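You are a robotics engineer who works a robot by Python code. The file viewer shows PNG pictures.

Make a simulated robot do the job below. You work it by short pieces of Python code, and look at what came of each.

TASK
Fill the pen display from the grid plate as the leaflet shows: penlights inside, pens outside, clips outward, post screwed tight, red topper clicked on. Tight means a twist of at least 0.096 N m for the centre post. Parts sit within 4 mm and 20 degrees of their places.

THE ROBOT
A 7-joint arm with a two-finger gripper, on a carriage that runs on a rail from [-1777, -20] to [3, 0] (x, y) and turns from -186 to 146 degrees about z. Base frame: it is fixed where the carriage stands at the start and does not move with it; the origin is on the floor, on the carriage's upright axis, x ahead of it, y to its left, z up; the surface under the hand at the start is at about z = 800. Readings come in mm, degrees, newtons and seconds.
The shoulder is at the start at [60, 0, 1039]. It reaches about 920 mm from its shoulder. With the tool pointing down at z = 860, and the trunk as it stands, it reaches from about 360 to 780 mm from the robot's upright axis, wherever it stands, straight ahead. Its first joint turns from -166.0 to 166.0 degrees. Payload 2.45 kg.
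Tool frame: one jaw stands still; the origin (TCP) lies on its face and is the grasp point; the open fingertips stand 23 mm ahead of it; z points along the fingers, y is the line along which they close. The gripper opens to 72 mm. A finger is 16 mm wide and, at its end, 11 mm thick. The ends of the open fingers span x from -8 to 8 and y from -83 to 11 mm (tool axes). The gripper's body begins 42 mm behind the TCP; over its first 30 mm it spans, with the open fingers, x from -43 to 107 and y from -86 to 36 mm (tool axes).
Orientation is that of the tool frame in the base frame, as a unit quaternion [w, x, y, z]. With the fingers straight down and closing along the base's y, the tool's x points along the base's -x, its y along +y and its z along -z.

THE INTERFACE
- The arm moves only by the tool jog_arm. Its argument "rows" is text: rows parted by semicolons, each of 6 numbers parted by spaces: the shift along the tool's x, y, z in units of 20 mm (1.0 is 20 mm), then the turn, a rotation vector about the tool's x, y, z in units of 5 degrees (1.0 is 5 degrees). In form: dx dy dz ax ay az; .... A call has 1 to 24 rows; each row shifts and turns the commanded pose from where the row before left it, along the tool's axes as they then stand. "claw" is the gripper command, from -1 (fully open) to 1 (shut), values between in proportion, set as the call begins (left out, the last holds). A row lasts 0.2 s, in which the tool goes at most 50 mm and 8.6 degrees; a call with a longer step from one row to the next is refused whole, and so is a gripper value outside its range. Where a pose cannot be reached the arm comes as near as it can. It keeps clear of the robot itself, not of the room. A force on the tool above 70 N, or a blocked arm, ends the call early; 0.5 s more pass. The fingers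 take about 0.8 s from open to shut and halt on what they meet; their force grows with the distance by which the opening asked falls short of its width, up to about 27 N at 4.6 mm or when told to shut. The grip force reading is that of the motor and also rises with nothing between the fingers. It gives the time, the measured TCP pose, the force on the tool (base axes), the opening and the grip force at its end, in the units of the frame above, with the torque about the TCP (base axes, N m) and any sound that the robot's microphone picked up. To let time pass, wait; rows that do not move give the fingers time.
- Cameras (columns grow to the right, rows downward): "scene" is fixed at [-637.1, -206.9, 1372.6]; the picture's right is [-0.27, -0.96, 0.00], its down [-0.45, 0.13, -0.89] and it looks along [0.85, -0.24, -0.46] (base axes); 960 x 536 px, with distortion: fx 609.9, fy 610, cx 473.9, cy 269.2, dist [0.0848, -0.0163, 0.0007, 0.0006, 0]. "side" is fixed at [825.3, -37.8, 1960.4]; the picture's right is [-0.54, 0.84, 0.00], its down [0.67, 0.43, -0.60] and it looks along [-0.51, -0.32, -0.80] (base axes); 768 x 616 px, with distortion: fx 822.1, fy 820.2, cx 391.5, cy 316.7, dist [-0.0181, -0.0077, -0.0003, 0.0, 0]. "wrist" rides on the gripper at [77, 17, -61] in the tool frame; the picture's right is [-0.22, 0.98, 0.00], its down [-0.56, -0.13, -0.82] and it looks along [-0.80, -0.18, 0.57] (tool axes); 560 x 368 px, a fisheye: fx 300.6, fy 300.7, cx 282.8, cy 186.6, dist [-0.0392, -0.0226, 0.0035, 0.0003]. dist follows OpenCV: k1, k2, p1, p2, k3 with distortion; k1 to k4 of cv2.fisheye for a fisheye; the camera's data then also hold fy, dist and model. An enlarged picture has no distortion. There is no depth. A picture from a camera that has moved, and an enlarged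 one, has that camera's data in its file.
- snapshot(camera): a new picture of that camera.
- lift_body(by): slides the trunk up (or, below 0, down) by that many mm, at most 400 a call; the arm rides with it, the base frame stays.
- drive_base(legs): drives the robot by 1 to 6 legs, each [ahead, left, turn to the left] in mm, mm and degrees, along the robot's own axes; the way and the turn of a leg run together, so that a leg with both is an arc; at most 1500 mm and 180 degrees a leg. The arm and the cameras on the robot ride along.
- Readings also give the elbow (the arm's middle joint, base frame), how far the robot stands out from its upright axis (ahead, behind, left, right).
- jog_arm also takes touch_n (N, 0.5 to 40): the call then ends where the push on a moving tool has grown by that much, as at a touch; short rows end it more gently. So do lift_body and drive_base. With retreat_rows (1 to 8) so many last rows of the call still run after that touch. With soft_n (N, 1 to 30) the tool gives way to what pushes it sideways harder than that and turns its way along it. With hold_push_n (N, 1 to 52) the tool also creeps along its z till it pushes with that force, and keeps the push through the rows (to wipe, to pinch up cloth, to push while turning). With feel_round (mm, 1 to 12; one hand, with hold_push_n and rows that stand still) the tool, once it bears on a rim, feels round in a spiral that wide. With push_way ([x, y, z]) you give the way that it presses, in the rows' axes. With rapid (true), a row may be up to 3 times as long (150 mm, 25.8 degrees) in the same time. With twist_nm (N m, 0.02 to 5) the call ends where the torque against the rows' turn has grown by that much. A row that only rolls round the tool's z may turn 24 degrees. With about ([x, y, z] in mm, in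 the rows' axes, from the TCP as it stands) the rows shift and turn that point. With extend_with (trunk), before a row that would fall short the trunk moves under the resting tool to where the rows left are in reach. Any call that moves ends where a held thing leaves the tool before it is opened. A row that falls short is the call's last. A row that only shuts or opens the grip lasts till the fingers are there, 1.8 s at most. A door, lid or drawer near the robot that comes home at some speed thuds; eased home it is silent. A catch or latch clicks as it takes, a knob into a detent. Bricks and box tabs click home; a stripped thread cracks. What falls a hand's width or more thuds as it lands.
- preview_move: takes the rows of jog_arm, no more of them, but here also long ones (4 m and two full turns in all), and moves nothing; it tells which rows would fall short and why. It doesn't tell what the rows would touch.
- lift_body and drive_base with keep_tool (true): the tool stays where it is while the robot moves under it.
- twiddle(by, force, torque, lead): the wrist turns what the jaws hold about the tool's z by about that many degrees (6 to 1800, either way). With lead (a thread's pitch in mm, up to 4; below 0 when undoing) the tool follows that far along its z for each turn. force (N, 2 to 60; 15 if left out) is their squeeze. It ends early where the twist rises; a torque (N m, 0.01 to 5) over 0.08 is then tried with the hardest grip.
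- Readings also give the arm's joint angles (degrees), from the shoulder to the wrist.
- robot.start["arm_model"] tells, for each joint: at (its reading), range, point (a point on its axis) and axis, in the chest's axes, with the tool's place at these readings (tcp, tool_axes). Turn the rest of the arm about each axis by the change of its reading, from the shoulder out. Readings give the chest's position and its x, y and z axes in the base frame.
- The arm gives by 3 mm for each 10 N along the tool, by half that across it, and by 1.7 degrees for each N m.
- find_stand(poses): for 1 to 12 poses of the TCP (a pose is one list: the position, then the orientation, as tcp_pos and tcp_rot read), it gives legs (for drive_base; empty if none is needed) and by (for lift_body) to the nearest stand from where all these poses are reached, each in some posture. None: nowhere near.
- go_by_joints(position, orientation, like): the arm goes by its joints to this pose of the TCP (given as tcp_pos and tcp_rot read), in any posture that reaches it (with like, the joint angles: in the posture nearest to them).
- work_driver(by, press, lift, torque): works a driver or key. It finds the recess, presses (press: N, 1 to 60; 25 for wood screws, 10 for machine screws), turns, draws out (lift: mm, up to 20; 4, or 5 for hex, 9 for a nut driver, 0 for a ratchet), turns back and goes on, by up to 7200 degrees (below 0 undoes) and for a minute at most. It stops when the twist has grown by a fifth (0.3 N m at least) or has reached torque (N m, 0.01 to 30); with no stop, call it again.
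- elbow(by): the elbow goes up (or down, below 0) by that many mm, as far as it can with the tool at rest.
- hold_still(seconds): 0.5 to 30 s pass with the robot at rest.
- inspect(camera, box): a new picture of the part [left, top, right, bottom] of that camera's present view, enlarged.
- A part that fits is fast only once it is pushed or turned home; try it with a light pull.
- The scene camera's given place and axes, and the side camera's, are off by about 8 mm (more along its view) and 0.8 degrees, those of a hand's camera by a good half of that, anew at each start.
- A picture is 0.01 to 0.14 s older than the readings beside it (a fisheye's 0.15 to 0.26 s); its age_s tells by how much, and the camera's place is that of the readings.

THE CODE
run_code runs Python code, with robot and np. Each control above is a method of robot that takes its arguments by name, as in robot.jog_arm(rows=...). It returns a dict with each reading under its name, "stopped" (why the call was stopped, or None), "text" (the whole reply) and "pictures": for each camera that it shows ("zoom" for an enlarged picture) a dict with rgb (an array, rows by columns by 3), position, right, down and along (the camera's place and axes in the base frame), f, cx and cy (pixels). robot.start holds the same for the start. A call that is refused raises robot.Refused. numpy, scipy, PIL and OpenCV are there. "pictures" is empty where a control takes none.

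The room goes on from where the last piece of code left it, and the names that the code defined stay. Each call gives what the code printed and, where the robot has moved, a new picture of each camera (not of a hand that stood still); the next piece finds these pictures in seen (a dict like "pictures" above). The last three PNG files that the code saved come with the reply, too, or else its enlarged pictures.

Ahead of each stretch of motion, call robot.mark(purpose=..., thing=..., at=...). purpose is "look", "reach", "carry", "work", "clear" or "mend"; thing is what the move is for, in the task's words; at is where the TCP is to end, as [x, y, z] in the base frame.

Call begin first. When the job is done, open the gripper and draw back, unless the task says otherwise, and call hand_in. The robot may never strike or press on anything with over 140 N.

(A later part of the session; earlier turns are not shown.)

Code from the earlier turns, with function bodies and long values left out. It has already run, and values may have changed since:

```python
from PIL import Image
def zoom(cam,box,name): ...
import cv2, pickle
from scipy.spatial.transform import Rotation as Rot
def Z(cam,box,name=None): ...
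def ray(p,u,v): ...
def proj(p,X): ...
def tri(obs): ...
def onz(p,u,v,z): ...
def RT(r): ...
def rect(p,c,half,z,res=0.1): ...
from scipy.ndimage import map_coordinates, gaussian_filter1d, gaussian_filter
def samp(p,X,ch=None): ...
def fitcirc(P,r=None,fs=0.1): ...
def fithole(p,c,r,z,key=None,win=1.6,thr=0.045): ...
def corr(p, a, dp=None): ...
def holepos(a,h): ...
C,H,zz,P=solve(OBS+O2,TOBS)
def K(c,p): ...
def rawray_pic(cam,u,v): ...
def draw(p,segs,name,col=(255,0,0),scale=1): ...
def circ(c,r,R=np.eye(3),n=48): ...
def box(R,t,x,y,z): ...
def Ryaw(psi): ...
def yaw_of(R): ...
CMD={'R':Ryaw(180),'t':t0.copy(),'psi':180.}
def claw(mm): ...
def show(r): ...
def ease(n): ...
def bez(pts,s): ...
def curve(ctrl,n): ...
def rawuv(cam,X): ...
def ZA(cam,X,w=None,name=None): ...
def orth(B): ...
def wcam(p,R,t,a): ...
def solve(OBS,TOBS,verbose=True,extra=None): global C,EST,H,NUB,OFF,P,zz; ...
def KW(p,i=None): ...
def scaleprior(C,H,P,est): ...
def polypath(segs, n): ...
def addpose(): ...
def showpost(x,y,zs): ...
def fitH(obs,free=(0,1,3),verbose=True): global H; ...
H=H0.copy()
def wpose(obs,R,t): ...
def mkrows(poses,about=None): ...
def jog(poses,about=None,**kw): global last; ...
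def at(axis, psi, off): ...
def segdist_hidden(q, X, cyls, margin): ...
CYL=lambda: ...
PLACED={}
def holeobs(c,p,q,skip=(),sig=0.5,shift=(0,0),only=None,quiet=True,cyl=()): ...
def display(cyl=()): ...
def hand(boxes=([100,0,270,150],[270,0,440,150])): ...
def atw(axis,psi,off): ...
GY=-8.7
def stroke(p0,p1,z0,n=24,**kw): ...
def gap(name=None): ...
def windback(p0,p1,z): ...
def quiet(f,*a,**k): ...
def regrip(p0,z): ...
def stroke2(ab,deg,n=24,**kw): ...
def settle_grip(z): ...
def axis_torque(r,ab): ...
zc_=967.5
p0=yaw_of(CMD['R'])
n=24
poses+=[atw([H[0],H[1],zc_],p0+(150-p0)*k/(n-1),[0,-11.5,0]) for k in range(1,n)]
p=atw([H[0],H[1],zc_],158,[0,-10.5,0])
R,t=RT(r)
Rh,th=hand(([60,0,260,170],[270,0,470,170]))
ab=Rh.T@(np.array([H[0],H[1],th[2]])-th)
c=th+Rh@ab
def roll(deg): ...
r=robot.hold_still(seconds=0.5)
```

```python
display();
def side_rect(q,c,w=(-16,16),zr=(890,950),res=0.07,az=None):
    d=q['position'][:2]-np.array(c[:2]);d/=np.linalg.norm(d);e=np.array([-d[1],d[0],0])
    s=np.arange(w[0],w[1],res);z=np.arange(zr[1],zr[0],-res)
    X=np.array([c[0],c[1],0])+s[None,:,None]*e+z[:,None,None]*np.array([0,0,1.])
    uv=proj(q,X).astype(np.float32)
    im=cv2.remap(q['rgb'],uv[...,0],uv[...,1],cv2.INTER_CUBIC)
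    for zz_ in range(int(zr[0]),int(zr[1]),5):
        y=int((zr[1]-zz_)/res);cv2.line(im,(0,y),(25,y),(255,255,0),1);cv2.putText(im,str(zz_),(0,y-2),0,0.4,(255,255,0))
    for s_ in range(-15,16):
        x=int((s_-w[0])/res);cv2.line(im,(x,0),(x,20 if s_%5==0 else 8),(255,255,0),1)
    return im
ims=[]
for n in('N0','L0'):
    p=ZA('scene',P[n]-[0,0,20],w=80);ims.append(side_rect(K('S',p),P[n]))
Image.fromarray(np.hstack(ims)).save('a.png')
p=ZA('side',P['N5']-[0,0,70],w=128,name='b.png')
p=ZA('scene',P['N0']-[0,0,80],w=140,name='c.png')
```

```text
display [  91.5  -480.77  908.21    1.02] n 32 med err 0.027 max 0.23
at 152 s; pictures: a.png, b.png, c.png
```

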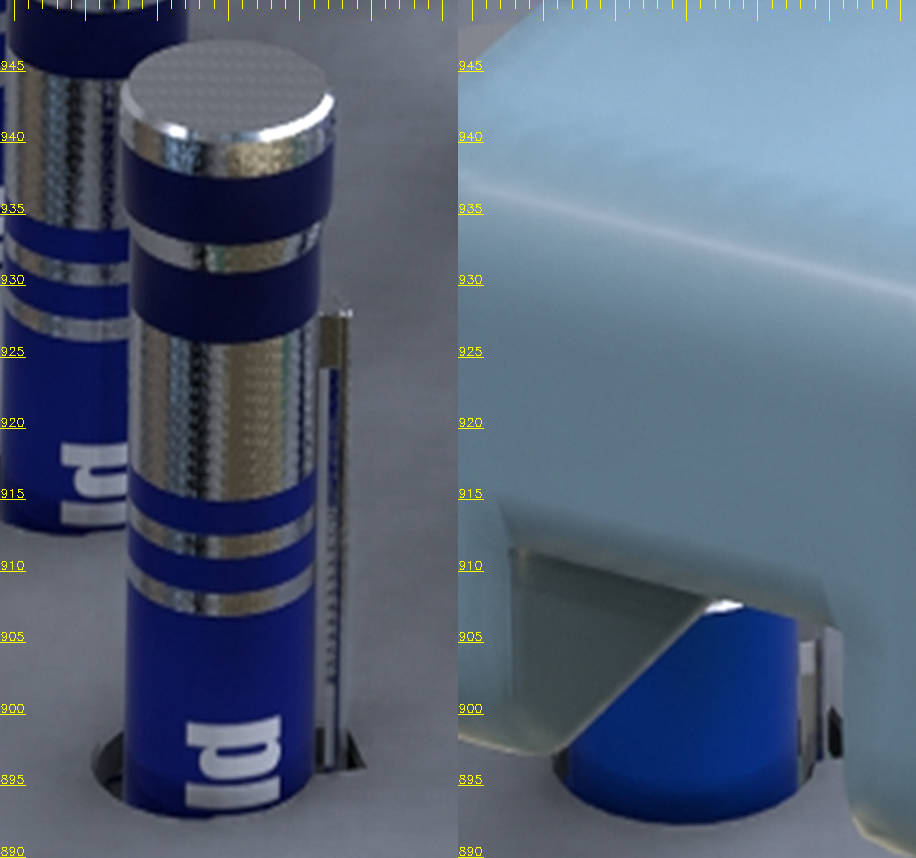

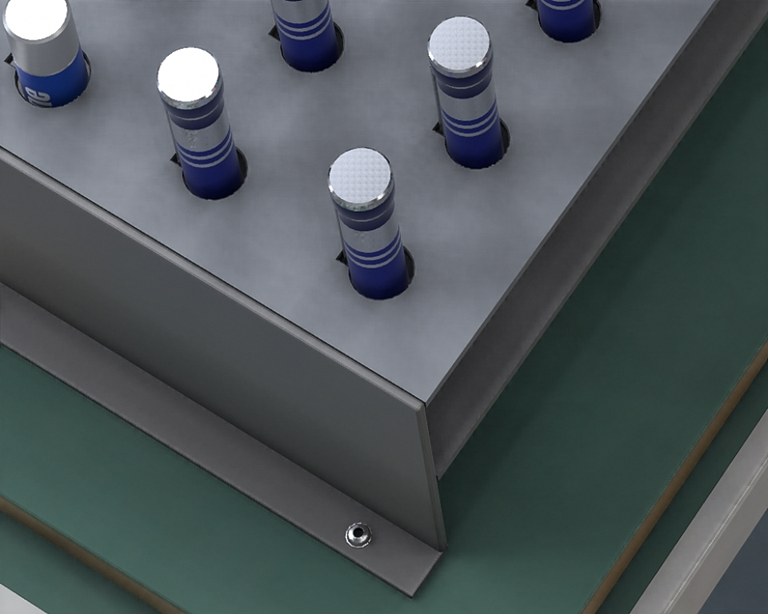

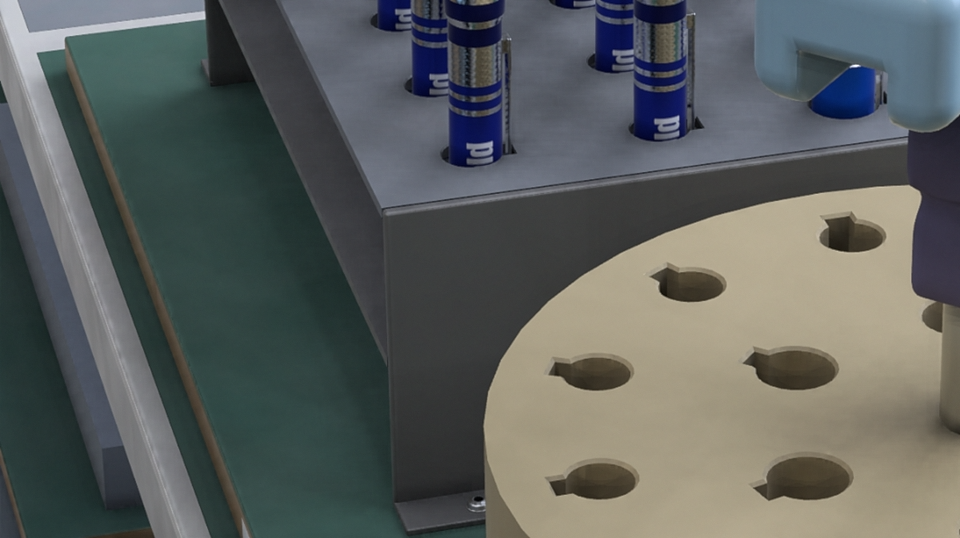

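```python
MAT=812.2
GRID={n:P[n].copy() for n in P if len(n)==2 and n[0] in 'LMN'}
def boxpts(x,y,z,step=4):
    ax=[np.linspace(a,b,max(2,int(np.ceil((b-a)/step))+1)) for a,b in(x,y,z)]
    G=np.stack(np.meshgrid(*ax,indexing='ij'),-1).reshape(-1,3)
    m=np.isin(G[:,0],x)|np.isin(G[:,1],y)|(G[:,2]==z[1]);return G[m]
BODY=np.concatenate([boxpts((-20,20),(-80,26),(-54,-42),6),boxpts((-43,-20),(-17,17),(-60,-49),6),boxpts((60,107),(-6,36),(-60,-42),6)])
def handpts(op):
    return np.concatenate([boxpts((-8,8),(0,12),(0,23)),boxpts((-8,8),(0,14),(-42,0)),boxpts((-8,8),(-op-12,-op),(0,23)),boxpts((-8,8),(-op-16,-op),(-42,0)),BODY])
def obstacles(skip=()):
    O=[(H[0],H[1],9,983.3),(H[0],H[1],4,993.3),(H[0],H[1],108,H[2])]
    if 'post' in skip: O=O[2:]
    if 'display' in skip: O=O[:-1]
    O+=[(*holepos(H,h)[:2],9.5,z) for h,z in PLACED.items() if h not in skip]
    O+=[(p[0],p[1],8.5,p[2]) for n,p in GRID.items() if n not in skip]
    return np.array(O)
def clearance(poses,pts,O):
    m=1e9
    for R,t in poses:
        X=t+pts@R.T
        dr=np.linalg.norm(X[:,None,:2]-O[None,:,:2],axis=2)-O[:,2];dz=X[:,2:3]-O[:,3]
        d=np.where((dr>0)&(dz>0),np.hypot(dr,dz),np.maximum(dr,dz));m=min(m,d.min())
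    return m
def dense(a,b,za,zb,zc,p0,p1,bow=0):
    # a,b: start and goal of a point that rides with the tool; straight up to za, arc, straight down from zb
    a=np.array(a,float);b=np.array(b,float);Q=[];Y=[]
    for z in np.linspace(a[2],za,20): Q.append([a[0],a[1],z]);Y.append(p0)
    d=b[:2]-a[:2];nrm=np.array([-d[1],d[0]])/np.linalg.norm(d)
    ctrl=[[a[0],a[1],za],[a[0],a[1],max(zc,za+12)],[*((a[:2]+b[:2])/2+bow*nrm),zc],[b[0],b[1],max(zc,zb+12)],[b[0],b[1],zb]]
    B=np.array([bez(ctrl,s) for s in np.linspace(0,1,120)])
    L=np.r_[0,np.cumsum(np.linalg.norm(np.diff(B,axis=0),axis=1))];L/=L[-1]
    Q+=list(B);Y+=list(p0+(p1-p0)*L)
    for z in np.linspace(zb,b[2],20): Q.append([b[0],b[1],z]);Y.append(p1)
    return np.array(Q),np.array(Y)
def timeit(Q,Y,vmax=38,wmax=8.3,slow=None):
    ds=np.linalg.norm(np.diff(Q,axis=0),axis=1);m=np.maximum(ds/vmax,abs(np.diff(Y))/wmax)+1e-9
    M=np.r_[0,np.cumsum(m)];ramp=[0.3,0.7];tail=[0.7,0.4,0.15]
    k=max(0,int(np.ceil(M[-1]-sum(ramp)-sum(tail))))
    st=np.array(ramp+[1]*k+tail);s=np.cumsum(st)/st.sum()*M[-1]
    return np.stack([np.interp(s,M,Q[:,i]) for i in range(3)],1),np.interp(s,M,Y)
def plan(a,b,za,zb,p0,p1,off,pts,skip,need=10,extra=()):
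    best=None
    for zc in np.arange(max(za,zb),max(za,zb)+140,10):
        for bow in(0,-60,60):
            Q,Y=dense(a,b,za,zb,zc,p0,p1,bow)
            c=clearance([at(q,y,off) for q,y in zip(Q[20:140:4],Y[20:140:4])],pts,obstacles(skip))
            if c>=need: best=(Q,Y,zc,bow,c);break
        if best: break
    assert best,'no path'
    Q,Y,zc,bow,c=best;q,y=timeit(Q,Y)
    print('plan zc %.0f bow %d clear %.1f rows %d'%(zc,bow,c,len(q)))
    return [at(a_,b_,off) for a_,b_ in zip(q,y)]
def run(poses,**kw):
    n=int(np.ceil(len(poses)/24));k=int(np.ceil(len(poses)/n))
    for i in range(0,len(poses),k):
        r=jog(poses[i:i+k],**kw) if i+k>=len(poses) else quiet(jog,poses[i:i+k],**kw)
        if r['stopped']: show(r);raise RuntimeError('stopped')
    return r
KIND={'L':dict(r=8.0,rh=8.0,depth=17,top=927.3,len=115.1),'P':dict(r=6.55,rh=7.35,depth=13,top=943.4,len=131.2)}
def kind(n): return KIND['L' if n[0]=='L' else 'P']
PSI=[yaw_of(CMD['R'])]
def plan_reach(n,psi,za_tip,here_r,skip=()):
    k=kind(n);op=2*k['rh']+9;off=np.array([0,-op/2,0.])
    # first the open fingers centre on what they let go of
    a=CMD['t']+CMD['R']@np.array([0,-here_r,0]);b=np.array([*GRID[n][:2],k['top']-k['depth']+23])
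    poses=[(CMD['R'],CMD['t']),at(a+[0,0,3],PSI[0],off)]
    poses+=plan(a+[0,0,3],b,za_tip+23,k['top']+12+23,PSI[0],psi,off,handpts(op),skip,need=8)
    return poses+[poses[-1]],op
poses,op=plan_reach('L0',90,1003,8.5)
for R,t in poses: print(t,'%.1f'%yaw_of(R))
print(clearance(poses[3:],handpts(op),obstacles(('L0','post'))))
print(robot.preview_move(rows=mkrows(poses))['text'])
```

```text
plan zc 1026 bow 0 clear 12.9 rows 11
[  97.69 -486.61  968.05] 43.6
[ 100.45 -489.51  971.07] 43.6
[ 100.45 -489.51  981.84] 43.6
[ 100.45 -489.51 1006.98] 43.6
[ 115.65 -491.09 1030.69] 47.3
[ 151.25 -494.82 1029.61] 55.2
[ 186.44 -498.4  1025.45] 63.0
[ 220.85 -501.78 1018.01] 70.8
[ 252.92 -504.77 1004.2 ] 78.7
[ 274.34 -506.19  977.54] 86.5
[ 276.52 -505.75  953.05] 90.0
[ 276.52 -505.75  938.69] 90.0
[ 276.52 -505.75  933.3 ] 90.0
[ 276.52 -505.75  933.3 ] 90.0
7.319207208864354
every row is in reach
at 152 s; pictures: scene, wrist, side
```

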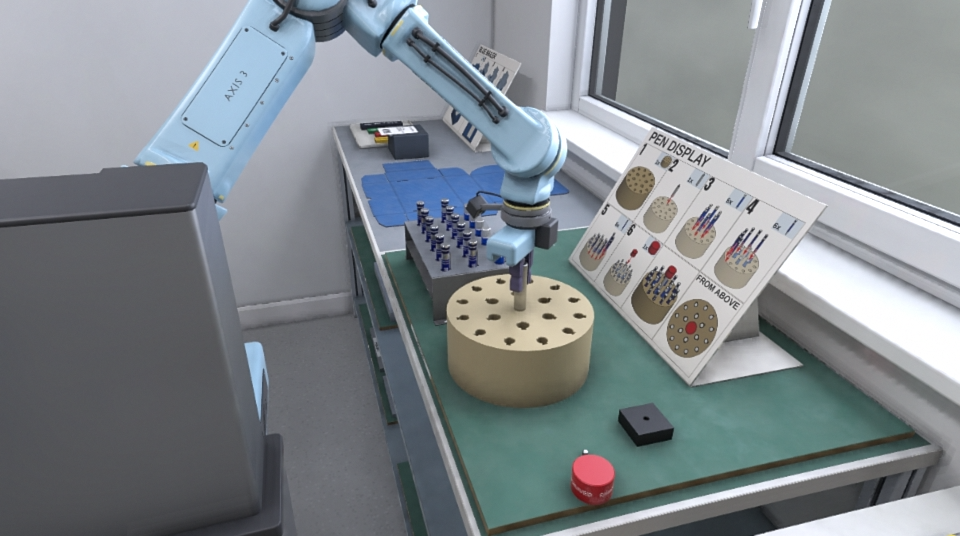

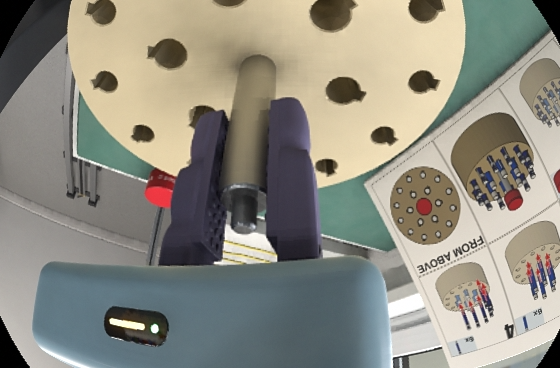

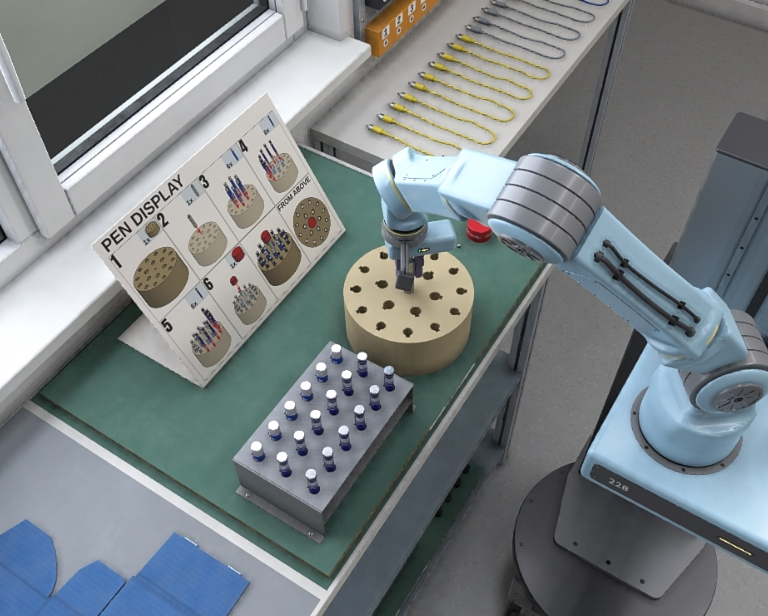

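```python
def interp(poses,k=4):
    out=[]
    for (R0_,t0_),(R1_,t1_) in zip(poses[:-1],poses[1:]):
        w=Rot.from_matrix(R0_.T@R1_).as_rotvec()
        for s in np.arange(1,k+1)/k: out.append((R0_@Rot.from_rotvec(w*s).as_matrix(),t0_+(t1_-t0_)*s))
    return out
fl=lambda v:[float(a) for a in v]
poses,op=plan_reach('L0',90,1008,8.5)
print('clear',clearance(interp(poses[1:]),handpts(op),obstacles()))
robot.mark(purpose='clear',thing='centre post',at=fl(poses[1][1]))
r=jog(poses[:2],claw=claw(op))
robot.mark(purpose='reach',thing='penlight',at=fl(poses[-1][1]))
a=CMD['t']+CMD['R']@[0,-op/2,0]
pp=plan(a,[*GRID['L0'][:2],957],1031,962,PSI[0],90,np.array([0,-op/2,0]),handpts(op),(),need=8)
r=run(pp+[pp[-1]]);PSI[0]=90
w=Z('wrist',[170,10,330,170],'a.png');q=wcam(w,CMD['R'],CMD['t'],C['W'])
draw(q,[circ(GRID['L0'],7.2),circ(GRID['L0']-[0,0,18],8)],'a.png',scale=1.5)
a1=ZA('scene',GRID['L0']+[0,0,10],w=80);a2=ZA('side',GRID['L0']+[0,0,10],w=64)
S=box(CMD['R'],CMD['t'],(-7.7,7.7),(0.9,3),(0,23))+box(CMD['R'],CMD['t'],(-7.7,7.7),(-op-0.9,-op-3),(0,23))
draw(K('S',a1),S,'b.png');draw(K('D',a2),S,'c.png');
```

```text
plan zc 1031 bow 0 clear 17.0 rows 11
clear 3.5049888386034542
t 152.9 tcp [ 100.2 -488.9  969.8] err [-0.25  0.61 -1.27] rot err [ 0.15 -0.06  0.52] yaw 44.2 
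  F [0.2, -0.1, -0.1] M [0.03, 0.0, -0.01] open 24.6 grip 0.1 J [51.1, 41.0, -50.1, 106.1, 23.1, 61.2, -0.5] stopped None
  > joints allow a turn about the tool's z of: [250.0, -240.0]
plan zc 1031 bow 0 clear 17.0 rows 11
t 155.5 tcp [ 277.5 -504.7  956.8] err [ 0.98  1.05 -0.2 ] rot err [0.   0.16 0.32] yaw 90.3 
  F [0.3, 0.9, -0.2] M [0.04, -0.02, 0.0] open 24.6 grip 0.1 J [44.2, 43.7, -35.1, 93.7, 13.4, 61.3, -17.4] stopped None
  > joints allow a turn about the tool's z of: [270.0, -210.0]
at 156 s; pictures: scene, wrist, side, a.png, b.png, c.png
```

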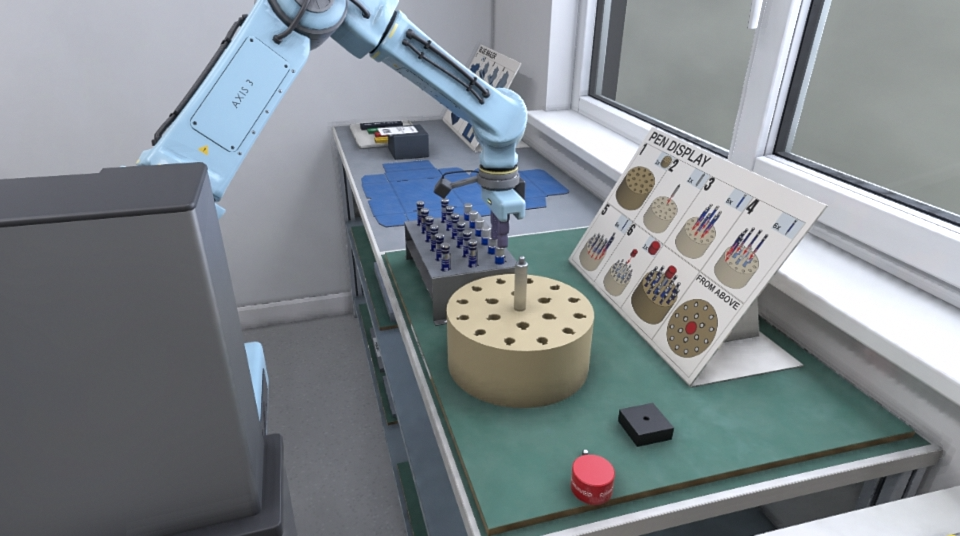

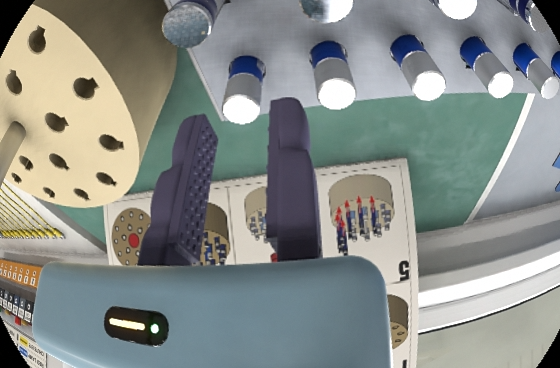

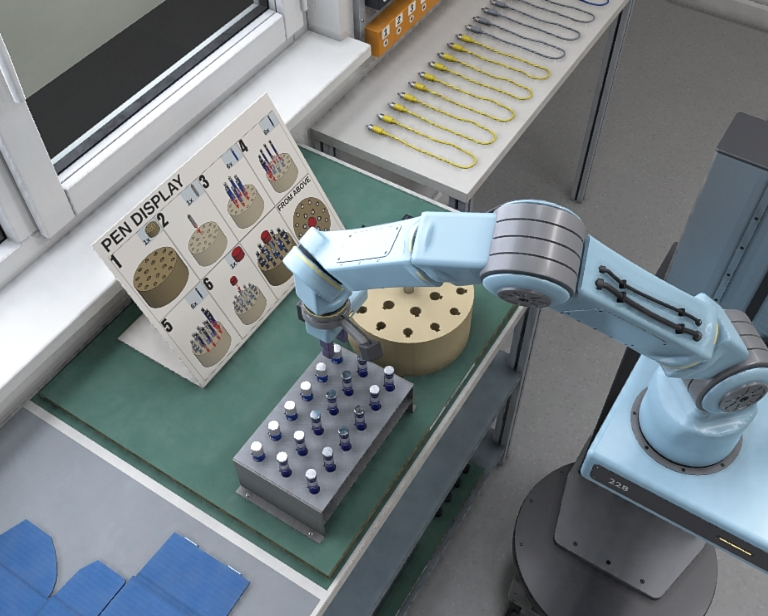

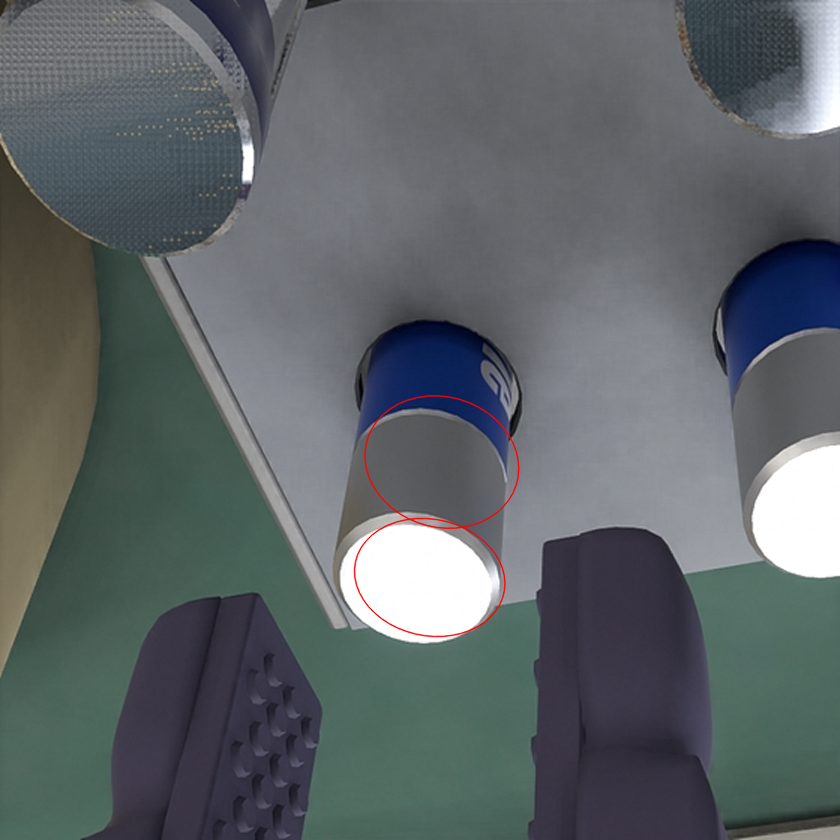

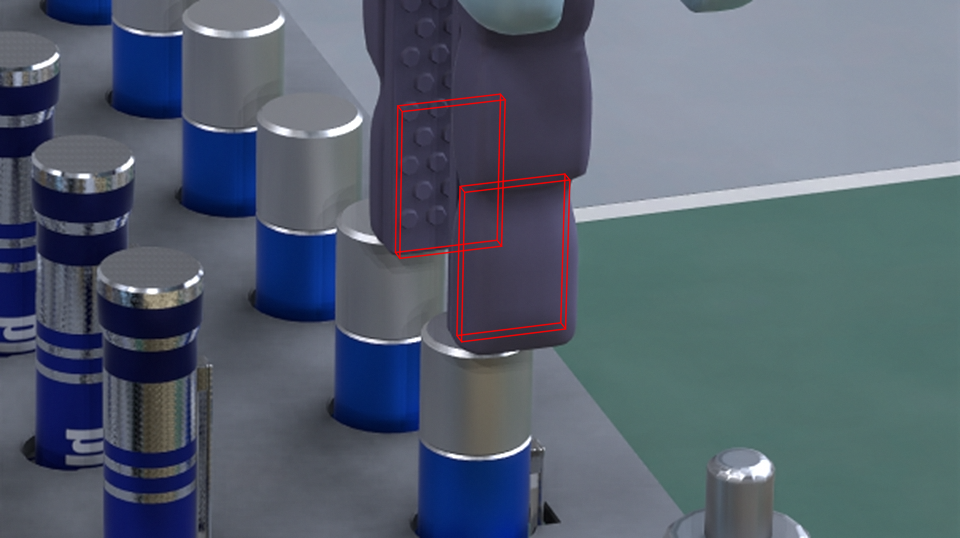

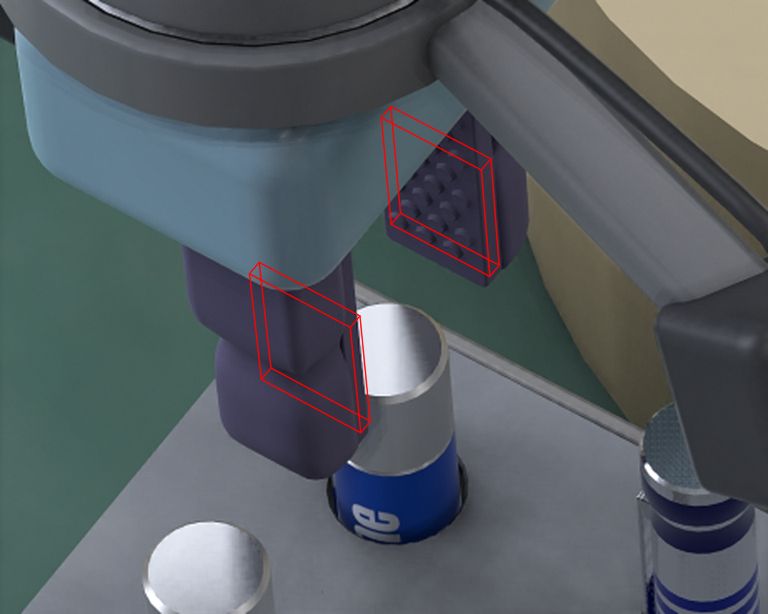

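```python
def sampc(q,X):
    if 'f32' not in q: q['f32']=cv2.GaussianBlur(np.sqrt(q['rgb'].astype(np.float32))*16,(0,0),0.8)
    uv=proj(q,X.reshape(-1,3))
    o=np.stack([map_coordinates(q['f32'][...,c],[uv[:,1],uv[:,0]],order=1,mode='nearest') for c in range(3)],-1)
    return o.reshape(X.shape)
def findtop(q,c,k,rng=3.5,name=None):
    az=np.arctan2(q['position'][1]-c[1],q['position'][0]-c[0]);d=np.linalg.norm(q['position'][:2]-c[:2])
    rh=k['rh'];tg=np.arccos(rh/d);Pn=[];Nn=[]
    for a in az+np.pi+np.radians(np.arange(-85,86,10)):
        n=np.array([np.cos(a),np.sin(a),0]);Pn.append(n*(rh-0.25)+[0,0,-0.35]);Nn.append(n)
    zs=np.linspace(2,14,9) if rh>7.9 else np.linspace(1.5,7,9)
    for sg in(-1,1):
        a=az+sg*tg;n=np.array([np.cos(a),np.sin(a),0])
        for z in zs: Pn.append(n*rh+[0,0,-z]);Nn.append(n)
    Pn=np.array(Pn);Nn=np.array(Nn);best=np.array(c,float)
    for rg,st in((rng,0.2),(0.3,0.05)):
        g=np.arange(-rg,rg+1e-6,st);G=np.stack(np.meshgrid(g,g,[0.],indexing='ij'),-1).reshape(-1,3)+best
        X=G[:,None]+Pn[None]
        e=np.linalg.norm(sampc(q,X+0.18*Nn)-sampc(q,X-0.18*Nn),axis=-1)
        sc=(e/(e+25)).mean(1);best=G[np.argmax(sc)]
    if name:
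        im=draw(q,[circ(best-[0,0,0.4],rh-0.2)]+[best+Pn[18:27],best+Pn[27:]],None)
        Image.fromarray(im).save(name)
    return best,sc.max()
def seetop(n,name='a.png'):
    w=Z('wrist',[175,60,325,210]);q=wcam(w,CMD['R'],CMD['t'],C['W'])
    b,sc=findtop(q,GRID[n],kind(n),name=name)
    d=b-GRID[n];print('top seen at',d,'score %.2f'%sc);return d,sc
d,sc=seetop('L0')
```

```text
top seen at [-1.4  -0.25  0.  ] score 0.67
at 156 s; pictures: a.png
```

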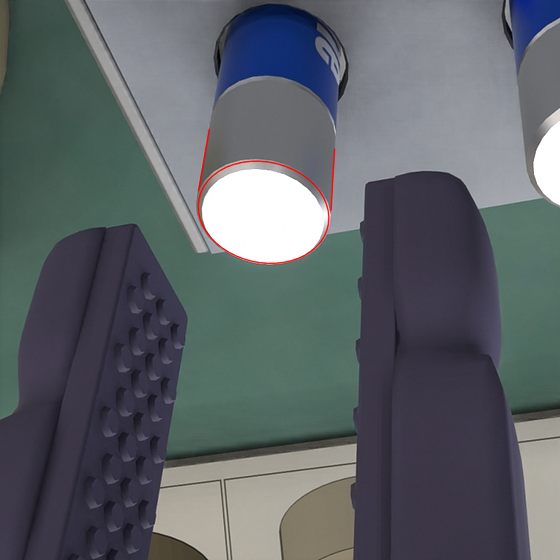

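```python
CMD['t']=CMD['t']-d
k=KIND['L'];zg=k['top']-k['depth']+23;xy=GRID['L0'][:2]
g=at([*xy,zg],90,[0,-7.9,0])
r=jog([at([*xy,948],90,[0,-12,0]),at([*xy,937],90,[0,-11,0]),g])
r=jog([g],claw=1)
w=Z('wrist',[175,60,325,210],'a.png')
a1=ZA('scene',GRID['L0'],w=80,name='b.png')
```

```text
t 156.5 tcp [ 272.4 -505.2  934.2] err [0.48 0.55 0.9 ] rot err [0.   0.16 0.32] yaw 90.3 
  F [0.5, -0.7, -0.2] M [0.02, 0.02, 0.0] open 24.6 grip 0.1 J [45.4, 45.3, -34.0, 95.1, 15.9, 57.9, -18.1] stopped None
  > joints allow a turn about the tool's z of: [270.0, -210.0]
t 157.3 tcp [ 272.2 -505.2  934.2] err [0.28 0.55 0.9 ] rot err [0.   0.16 0.32] yaw 90.3 
  F [-0.5, 0.3, 0.7] M [0.0, 0.03, 0.04] open 14.8 grip 27.0 J [45.4, 45.3, -34.0, 95.1, 15.8, 57.9, -18.1] stopped None
  > mean force: [-0.25, 0.28, 0.07]
  > joints allow a turn about the tool's z of: [270.0, -210.0]
at 157 s; pictures: scene, wrist, side, a.png, b.png
```

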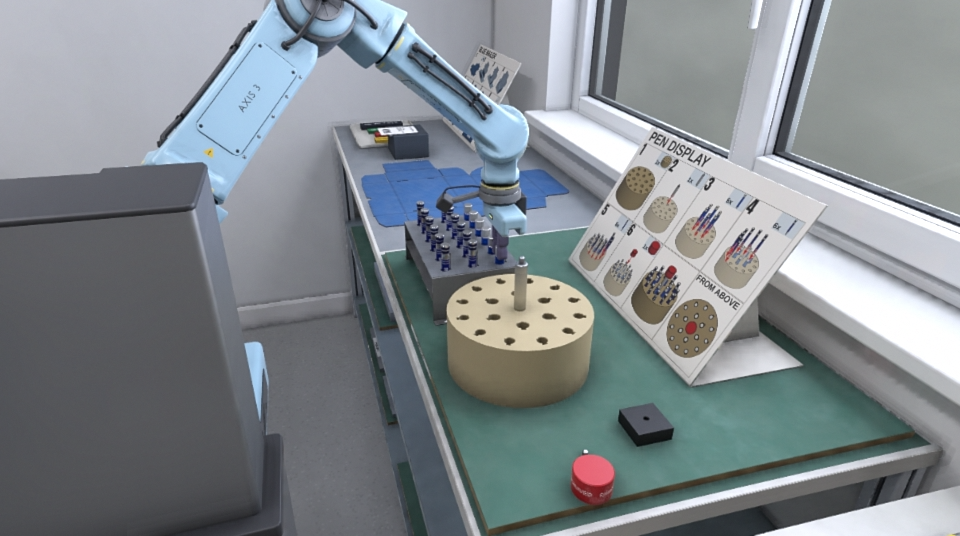

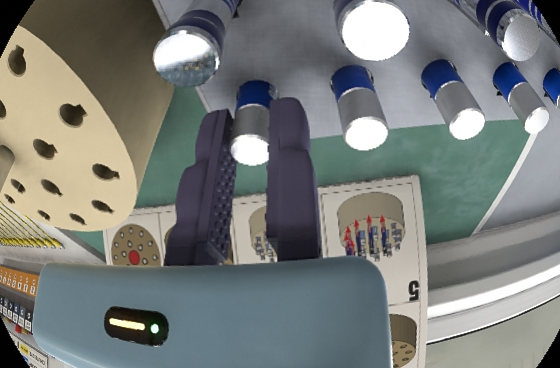

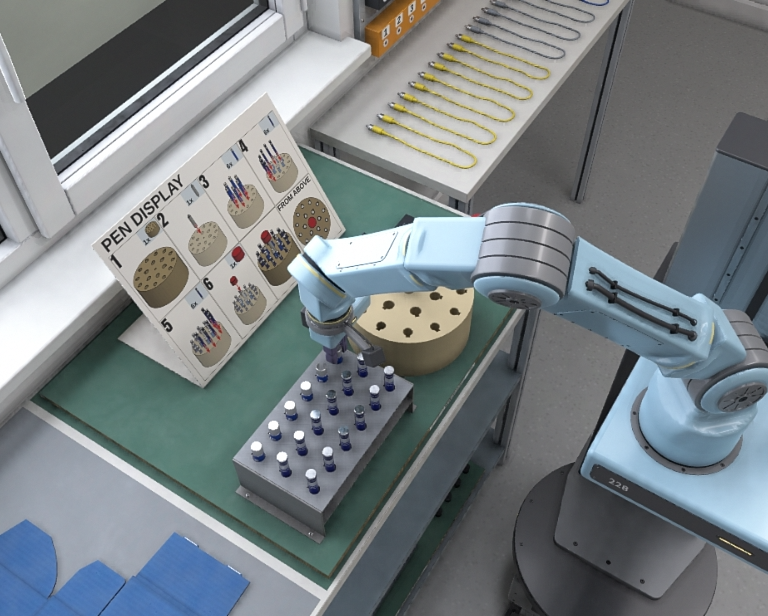

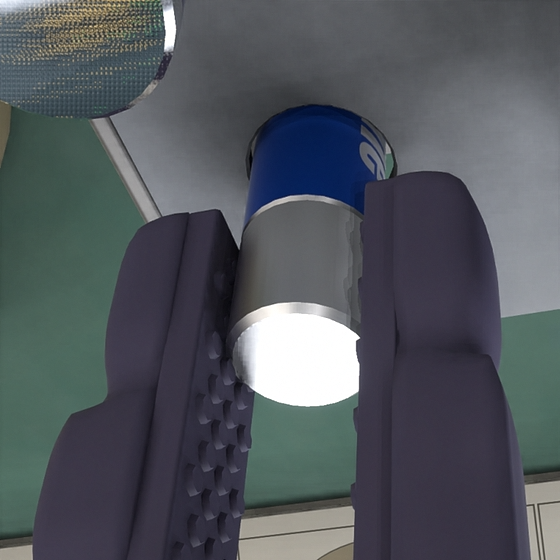

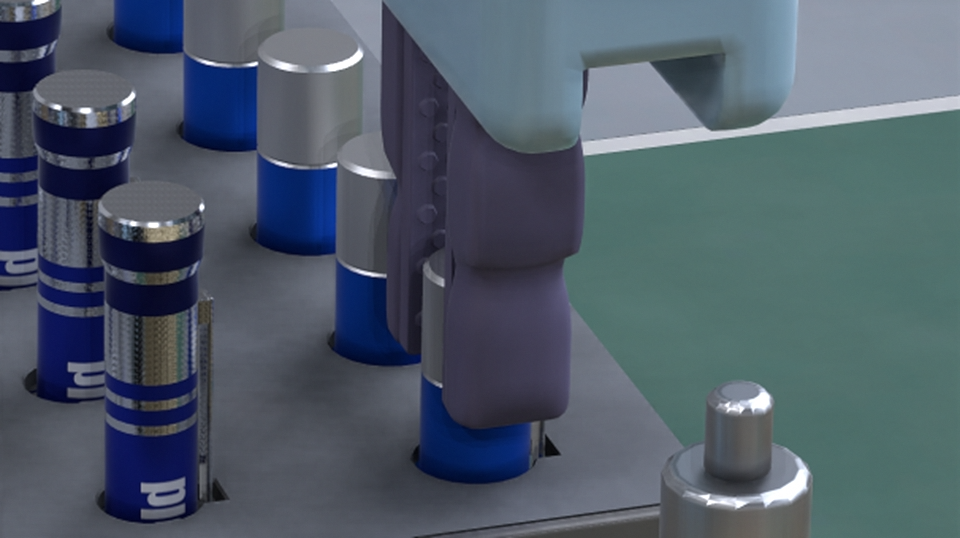

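```python
def holeang(h):
    k=int(h[1:]);return (45+60*k if h[0]=='i' else 30*k)+H[3]
def penpts(off,k):
    return np.concatenate([circ(off,k['r'],n=10),circ(off-[0,0,20],k['r'],n=10)]+[circ(off-[0,0,z],k['r']+2.5,n=10) for z in(40,60,80,100)])
def carry(n,h,want):
    global HELD
    k=kind(n);off=np.array([0,-(k['rh']-0.5),k['len']-k['depth']+23]);p0=PSI[0]
    dl=holeang(h)-270.55;dl+=360*round((want-p0-dl)/360);p1=p0+dl
    a=CMD['t']+CMD['R']@off;b=holepos(H,h)+[0,0,8]
    GRID.pop(n,None)
    pts=np.concatenate([penpts(off,k),handpts(2*k['rh'])])
    poses=plan(a,b,915,b[2]+14,p0,p1,off,pts,(),need=10)
    print('psi %.1f -> %.1f'%(p0,p1),'clear %.1f'%clearance(interp(poses),pts,obstacles()))
    pv=robot.preview_move(rows=mkrows(poses[2::2][:23]+poses[-1:]))['text']
    assert 'every row is in reach' in pv,pv
    HELD=dict(n=n,h=h,k=k,off=off)
    robot.mark(purpose='carry',thing='penlight' if n[0]=='L' else 'pen',at=fl(poses[-1][1]-[0,0,90]))
    r=run(poses+[poses[-1]]);PSI[0]=p1
    return r
r=carry('L0','i4',105)
hp=holepos(H,'i4')
a1=ZA('scene',hp+[0,0,50],w=160,name='a.png');a2=ZA('side',hp+[0,0,50],w=96,name='b.png');w=Z('wrist',[185,0,335,150],'c.png')
```

```text
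plan zc 930 bow 0 clear 22.3 rows 11
psi 90.0 -> 105.5 clear 8.0
t 159.8 tcp [ 109.5 -519.6 1036.7] err [-1.65  2.42 -0.61] rot err [-0.05 -0.25  0.05] yaw 105.5 
  F [-0.4, -0.6, -1.6] M [0.02, -0.03, 0.03] open 14.8 grip 27.0 J [61.6, 33.5, -34.2, 95.1, 2.9, 68.2, -47.3] stopped None
  > joints allow a turn about the tool's z of: [310.0, -170.0]
at 160 s; pictures: scene, wrist, side, a.png, b.png, c.png
```

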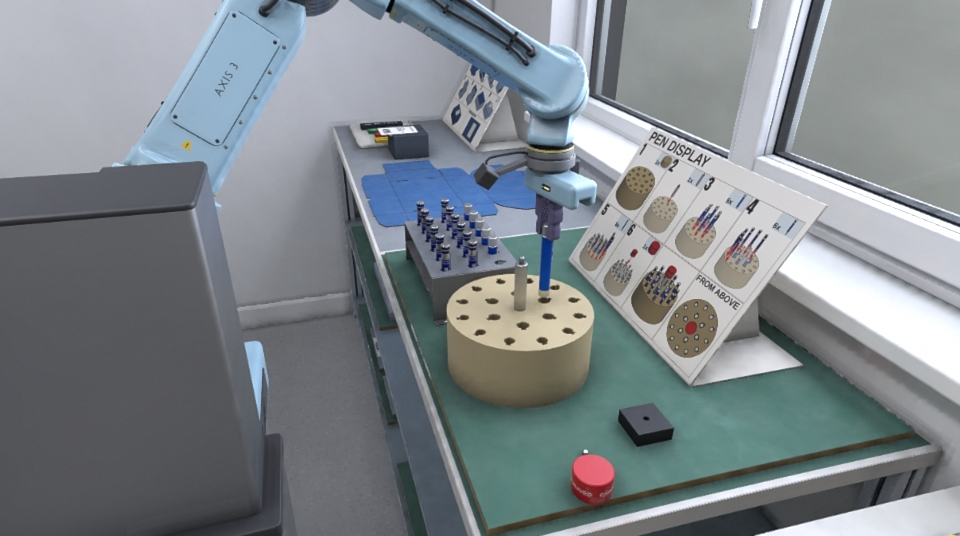

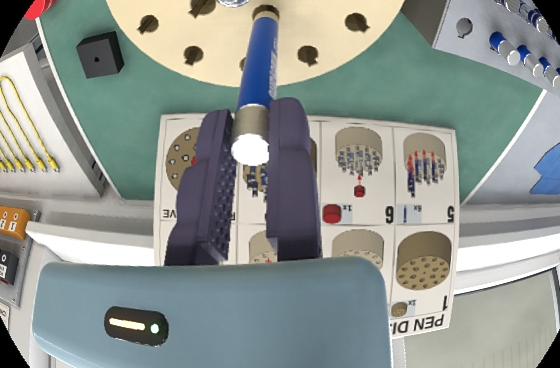

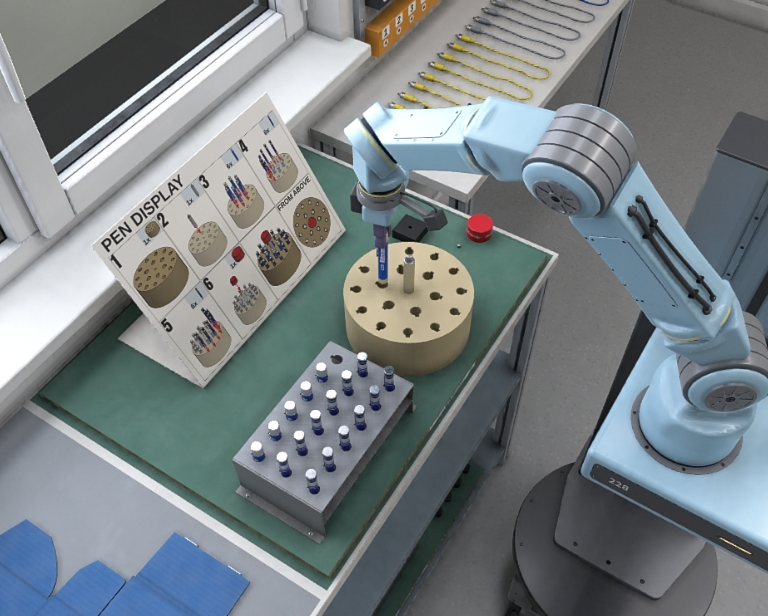

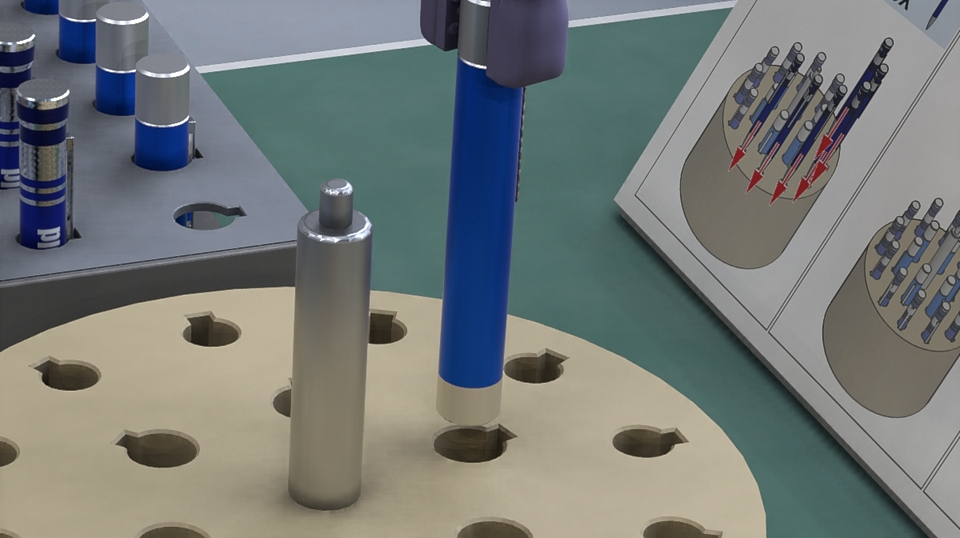

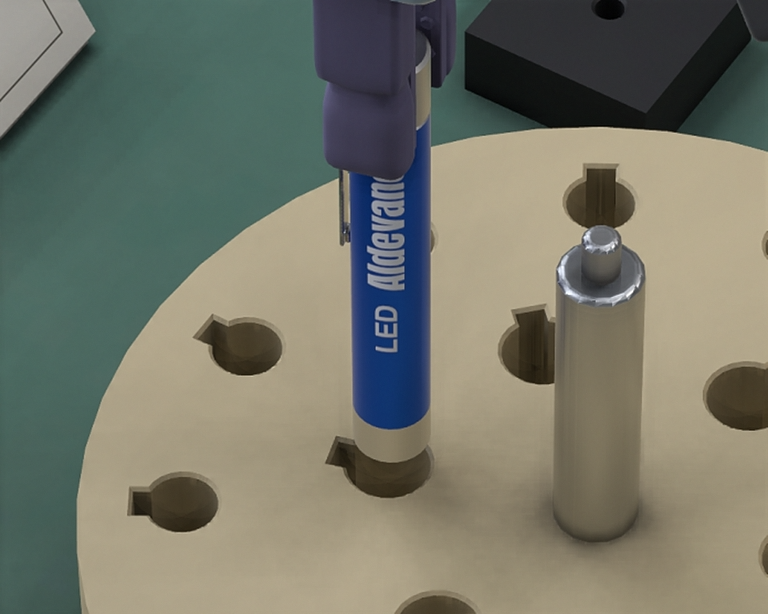

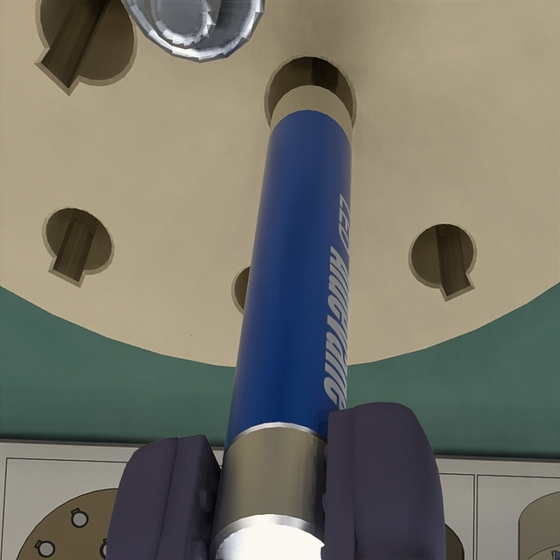

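```python
def fitline(q,c,r,z0,z1,rng=4.0,cyl=()):
    dv=q['position'][:2]-c[:2];dist=np.linalg.norm(dv);dv/=dist;e=np.array([-dv[1],dv[0],0])
    rr=r/np.sqrt(1-(r/dist)**2);st=0.05
    s=np.arange(-rng-rr-4,rng+rr+4,st);z=np.arange(z0,z1,1.5)
    X=np.array([c[0],c[1],0])+s[None,:,None]*e+z[:,None,None]*np.array([0,0,1.])
    I=sampc(q,X);G=np.zeros(I.shape[:2]);w=5
    G[:,w:-w]=np.linalg.norm(I[:,2*w:]-I[:,:-2*w],axis=-1)
    Bl=I[...,2]-I[...,0]; S=np.zeros_like(G);S[:,w:-w]=Bl[:,2*w:]-Bl[:,:-2*w]
    GL=G/(G+60)*np.where(S>-5,1,0.3);GR=G/(G+60)*np.where(S<5,1,0.3)
    zc=(z0+z1)/2;best=(-1,)
    ii=np.arange(len(z))
    def sc(s0,k,rr_):
        p=s0[...,None]+k[...,None]*(z-zc)
        f=lambda M,pp:map_coordinates(M,[np.broadcast_to(ii,pp.shape),(pp-s[0])/st],order=1)
        return f(GL,p-rr_).mean(-1),f(GR,p+rr_).mean(-1)
    S0,Kk=np.meshgrid(np.arange(-rng,rng,0.1),np.arange(-0.05,0.05,0.002),indexing='ij')
    a,b=sc(S0,Kk,rr);i=np.unravel_index(np.argmax(a+b+np.minimum(a,b)),a.shape)
    S0,Kk=np.meshgrid(S0[i]+np.arange(-0.3,0.3,0.02),Kk[i]+np.arange(-0.006,0.006,0.0004),indexing='ij')
    for rr_ in rr+np.arange(-0.25,0.26,0.05):
        a,b=sc(S0,Kk,rr_);i=np.unravel_index(np.argmax(a+b),a.shape)
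        if a[i]+b[i]>best[0]: best=(a[i]+b[i],S0[i],Kk[i],rr_,a[i],b[i])
    return dict(e=e[:2],s=best[1],k=best[2],zc=zc,r=best[3],qual=(best[4],best[5]))
def seepen(zr=None,cams='SD',name='a.png',rng=4.0):
    k=HELD['k'];hp=holepos(H,HELD['h']);tip=CMD['t']+CMD['R']@HELD['off'];F=[];Q=[]
    lo,hi=(14,62) if k is KIND['L'] else (24,72)
    for c in cams:
        if c=='W': q=wcam(Z('wrist',[185,0,335,150]),*HAND,C['W'])
        else: q=K(c,ZA('scene' if c=='S' else 'side',tip+[0,0,52],w=170 if c=='S' else 100))
        a,b=(zr or {}).get(c,(lo,hi))
        f=fitline(q,tip,k['r'],tip[2]+a,tip[2]+b,rng);F.append(f);Q.append(q)
        print('  ',c,'s %.2f slope %.2f deg r %.2f q %.2f %.2f'%(f['s'],np.degrees(f['k']),f['r'],*f['qual']))
    E=np.array([f['e'] for f in F])
    sl=np.linalg.lstsq(E,[f['k'] for f in F],rcond=None)[0]
    d=np.linalg.lstsq(E,[f['s']+f['k']*(tip[2]-f['zc']) for f in F],rcond=None)[0]
    T=tip+[d[0],d[1],0];ax=np.array([sl[0],sl[1],1.]);ax/=np.linalg.norm(ax)
    print('tip - hole',T-hp,'lean deg',np.degrees(sl))
    ims=[]
    for q,f in zip(Q,F):
        im=side_rect(q,T,w=(-18,18),zr=(895,1035),res=0.15)
        for sg in(-1,1):
            pts=[((sg*k['r']+f['e']@sl*(z-T[2])+18)/0.15,(1035-z)/0.15) for z in(T[2],T[2]+100)]
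            for t_ in np.arange(0,1,0.04): cv2.circle(im,tuple(int(round(a+(b-a)*t_)) for a,b in zip(*pts)),1,(255,0,0),-1)
        ims.append(im)
    Image.fromarray(np.hstack(ims)).save(name)
    HELD.update(T=T,ax=ax,Q=Q,F=F)
    return T,ax
T,ax=seepen()
```

```text
S s -0.70 slope 0.16 deg r 7.90 q 0.48 0.47
   D s 1.10 slope 0.28 deg r 8.00 q 0.54 0.51
tip - hole [-0.2   0.97  8.  ] lean deg [-0.46  0.02]
at 160 s; pictures: a.png
```

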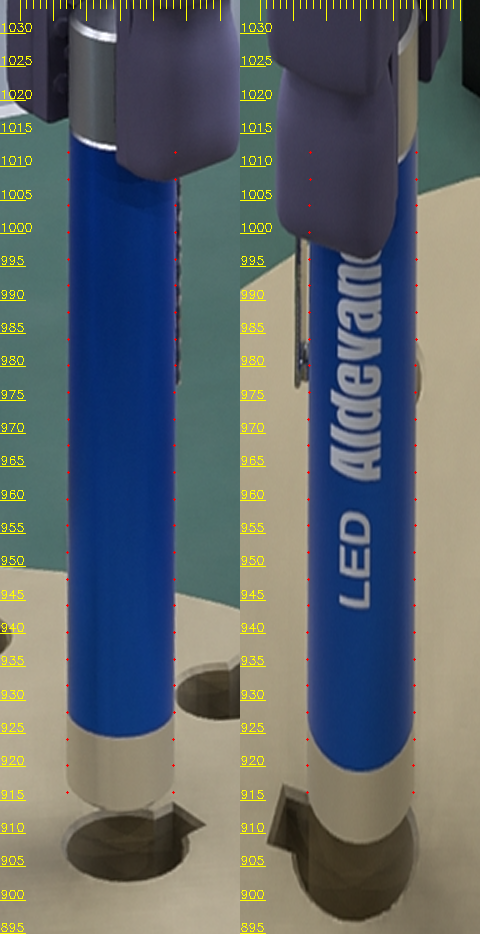

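```python
def aligned(dyaw=0):
    T,ax=HELD['T'],HELD['ax'];hp=holepos(H,HELD['h'])
    w=np.cross(ax,[0,0,1.]);dR=Rot.from_rotvec([0,0,np.radians(dyaw)]).as_matrix()@Rot.from_rotvec(w).as_matrix()
    offT=CMD['R'].T@(T-CMD['t']);R2=dR@CMD['R']
    return lambda z:(R2,np.array([hp[0],hp[1],z])-R2@offT)
HELD['T'][2]+=1.2
f=aligned()
zs=[914,910.5,907]+list(np.linspace(902,815,19))
poses=[f(z) for z in zs]
r=jog(poses,touch_n=4)
R,t=RT(r);print('tip z by reading',815+t[2]-CMD['t'][2])
a1=ZA('scene',hp+[0,0,20],w=100,name='a.png');a2=ZA('side',hp+[0,0,20],w=72,name='b.png')
```

```text
t 164.1 tcp [ 110.4 -521.5  959.7] err [-1.92  1.53 24.86] rot err [-0.07 -0.14  0.63] yaw 106.1 
  F [-0.7, -0.4, 1.0] M [-0.02, 0.0, -0.01] open 14.8 grip 27.3 J [63.5, 39.6, -30.9, 99.3, 10.6, 56.4, -47.1] stopped stopped in row 19: the force on the tool changed by as much as was asked; the commanded pose now lies on the row's line, as far along as the tool got
  > joints allow a turn about the tool's z of: [310.0, -180.0]
  > stopped in row 19: the force on the tool changed by as much as was asked; the commanded pose now lies on the row's line, as far along as the tool got
tip z by reading 839.8631743405482
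at 164 s; pictures: scene, wrist, side, a.png, b.png
```

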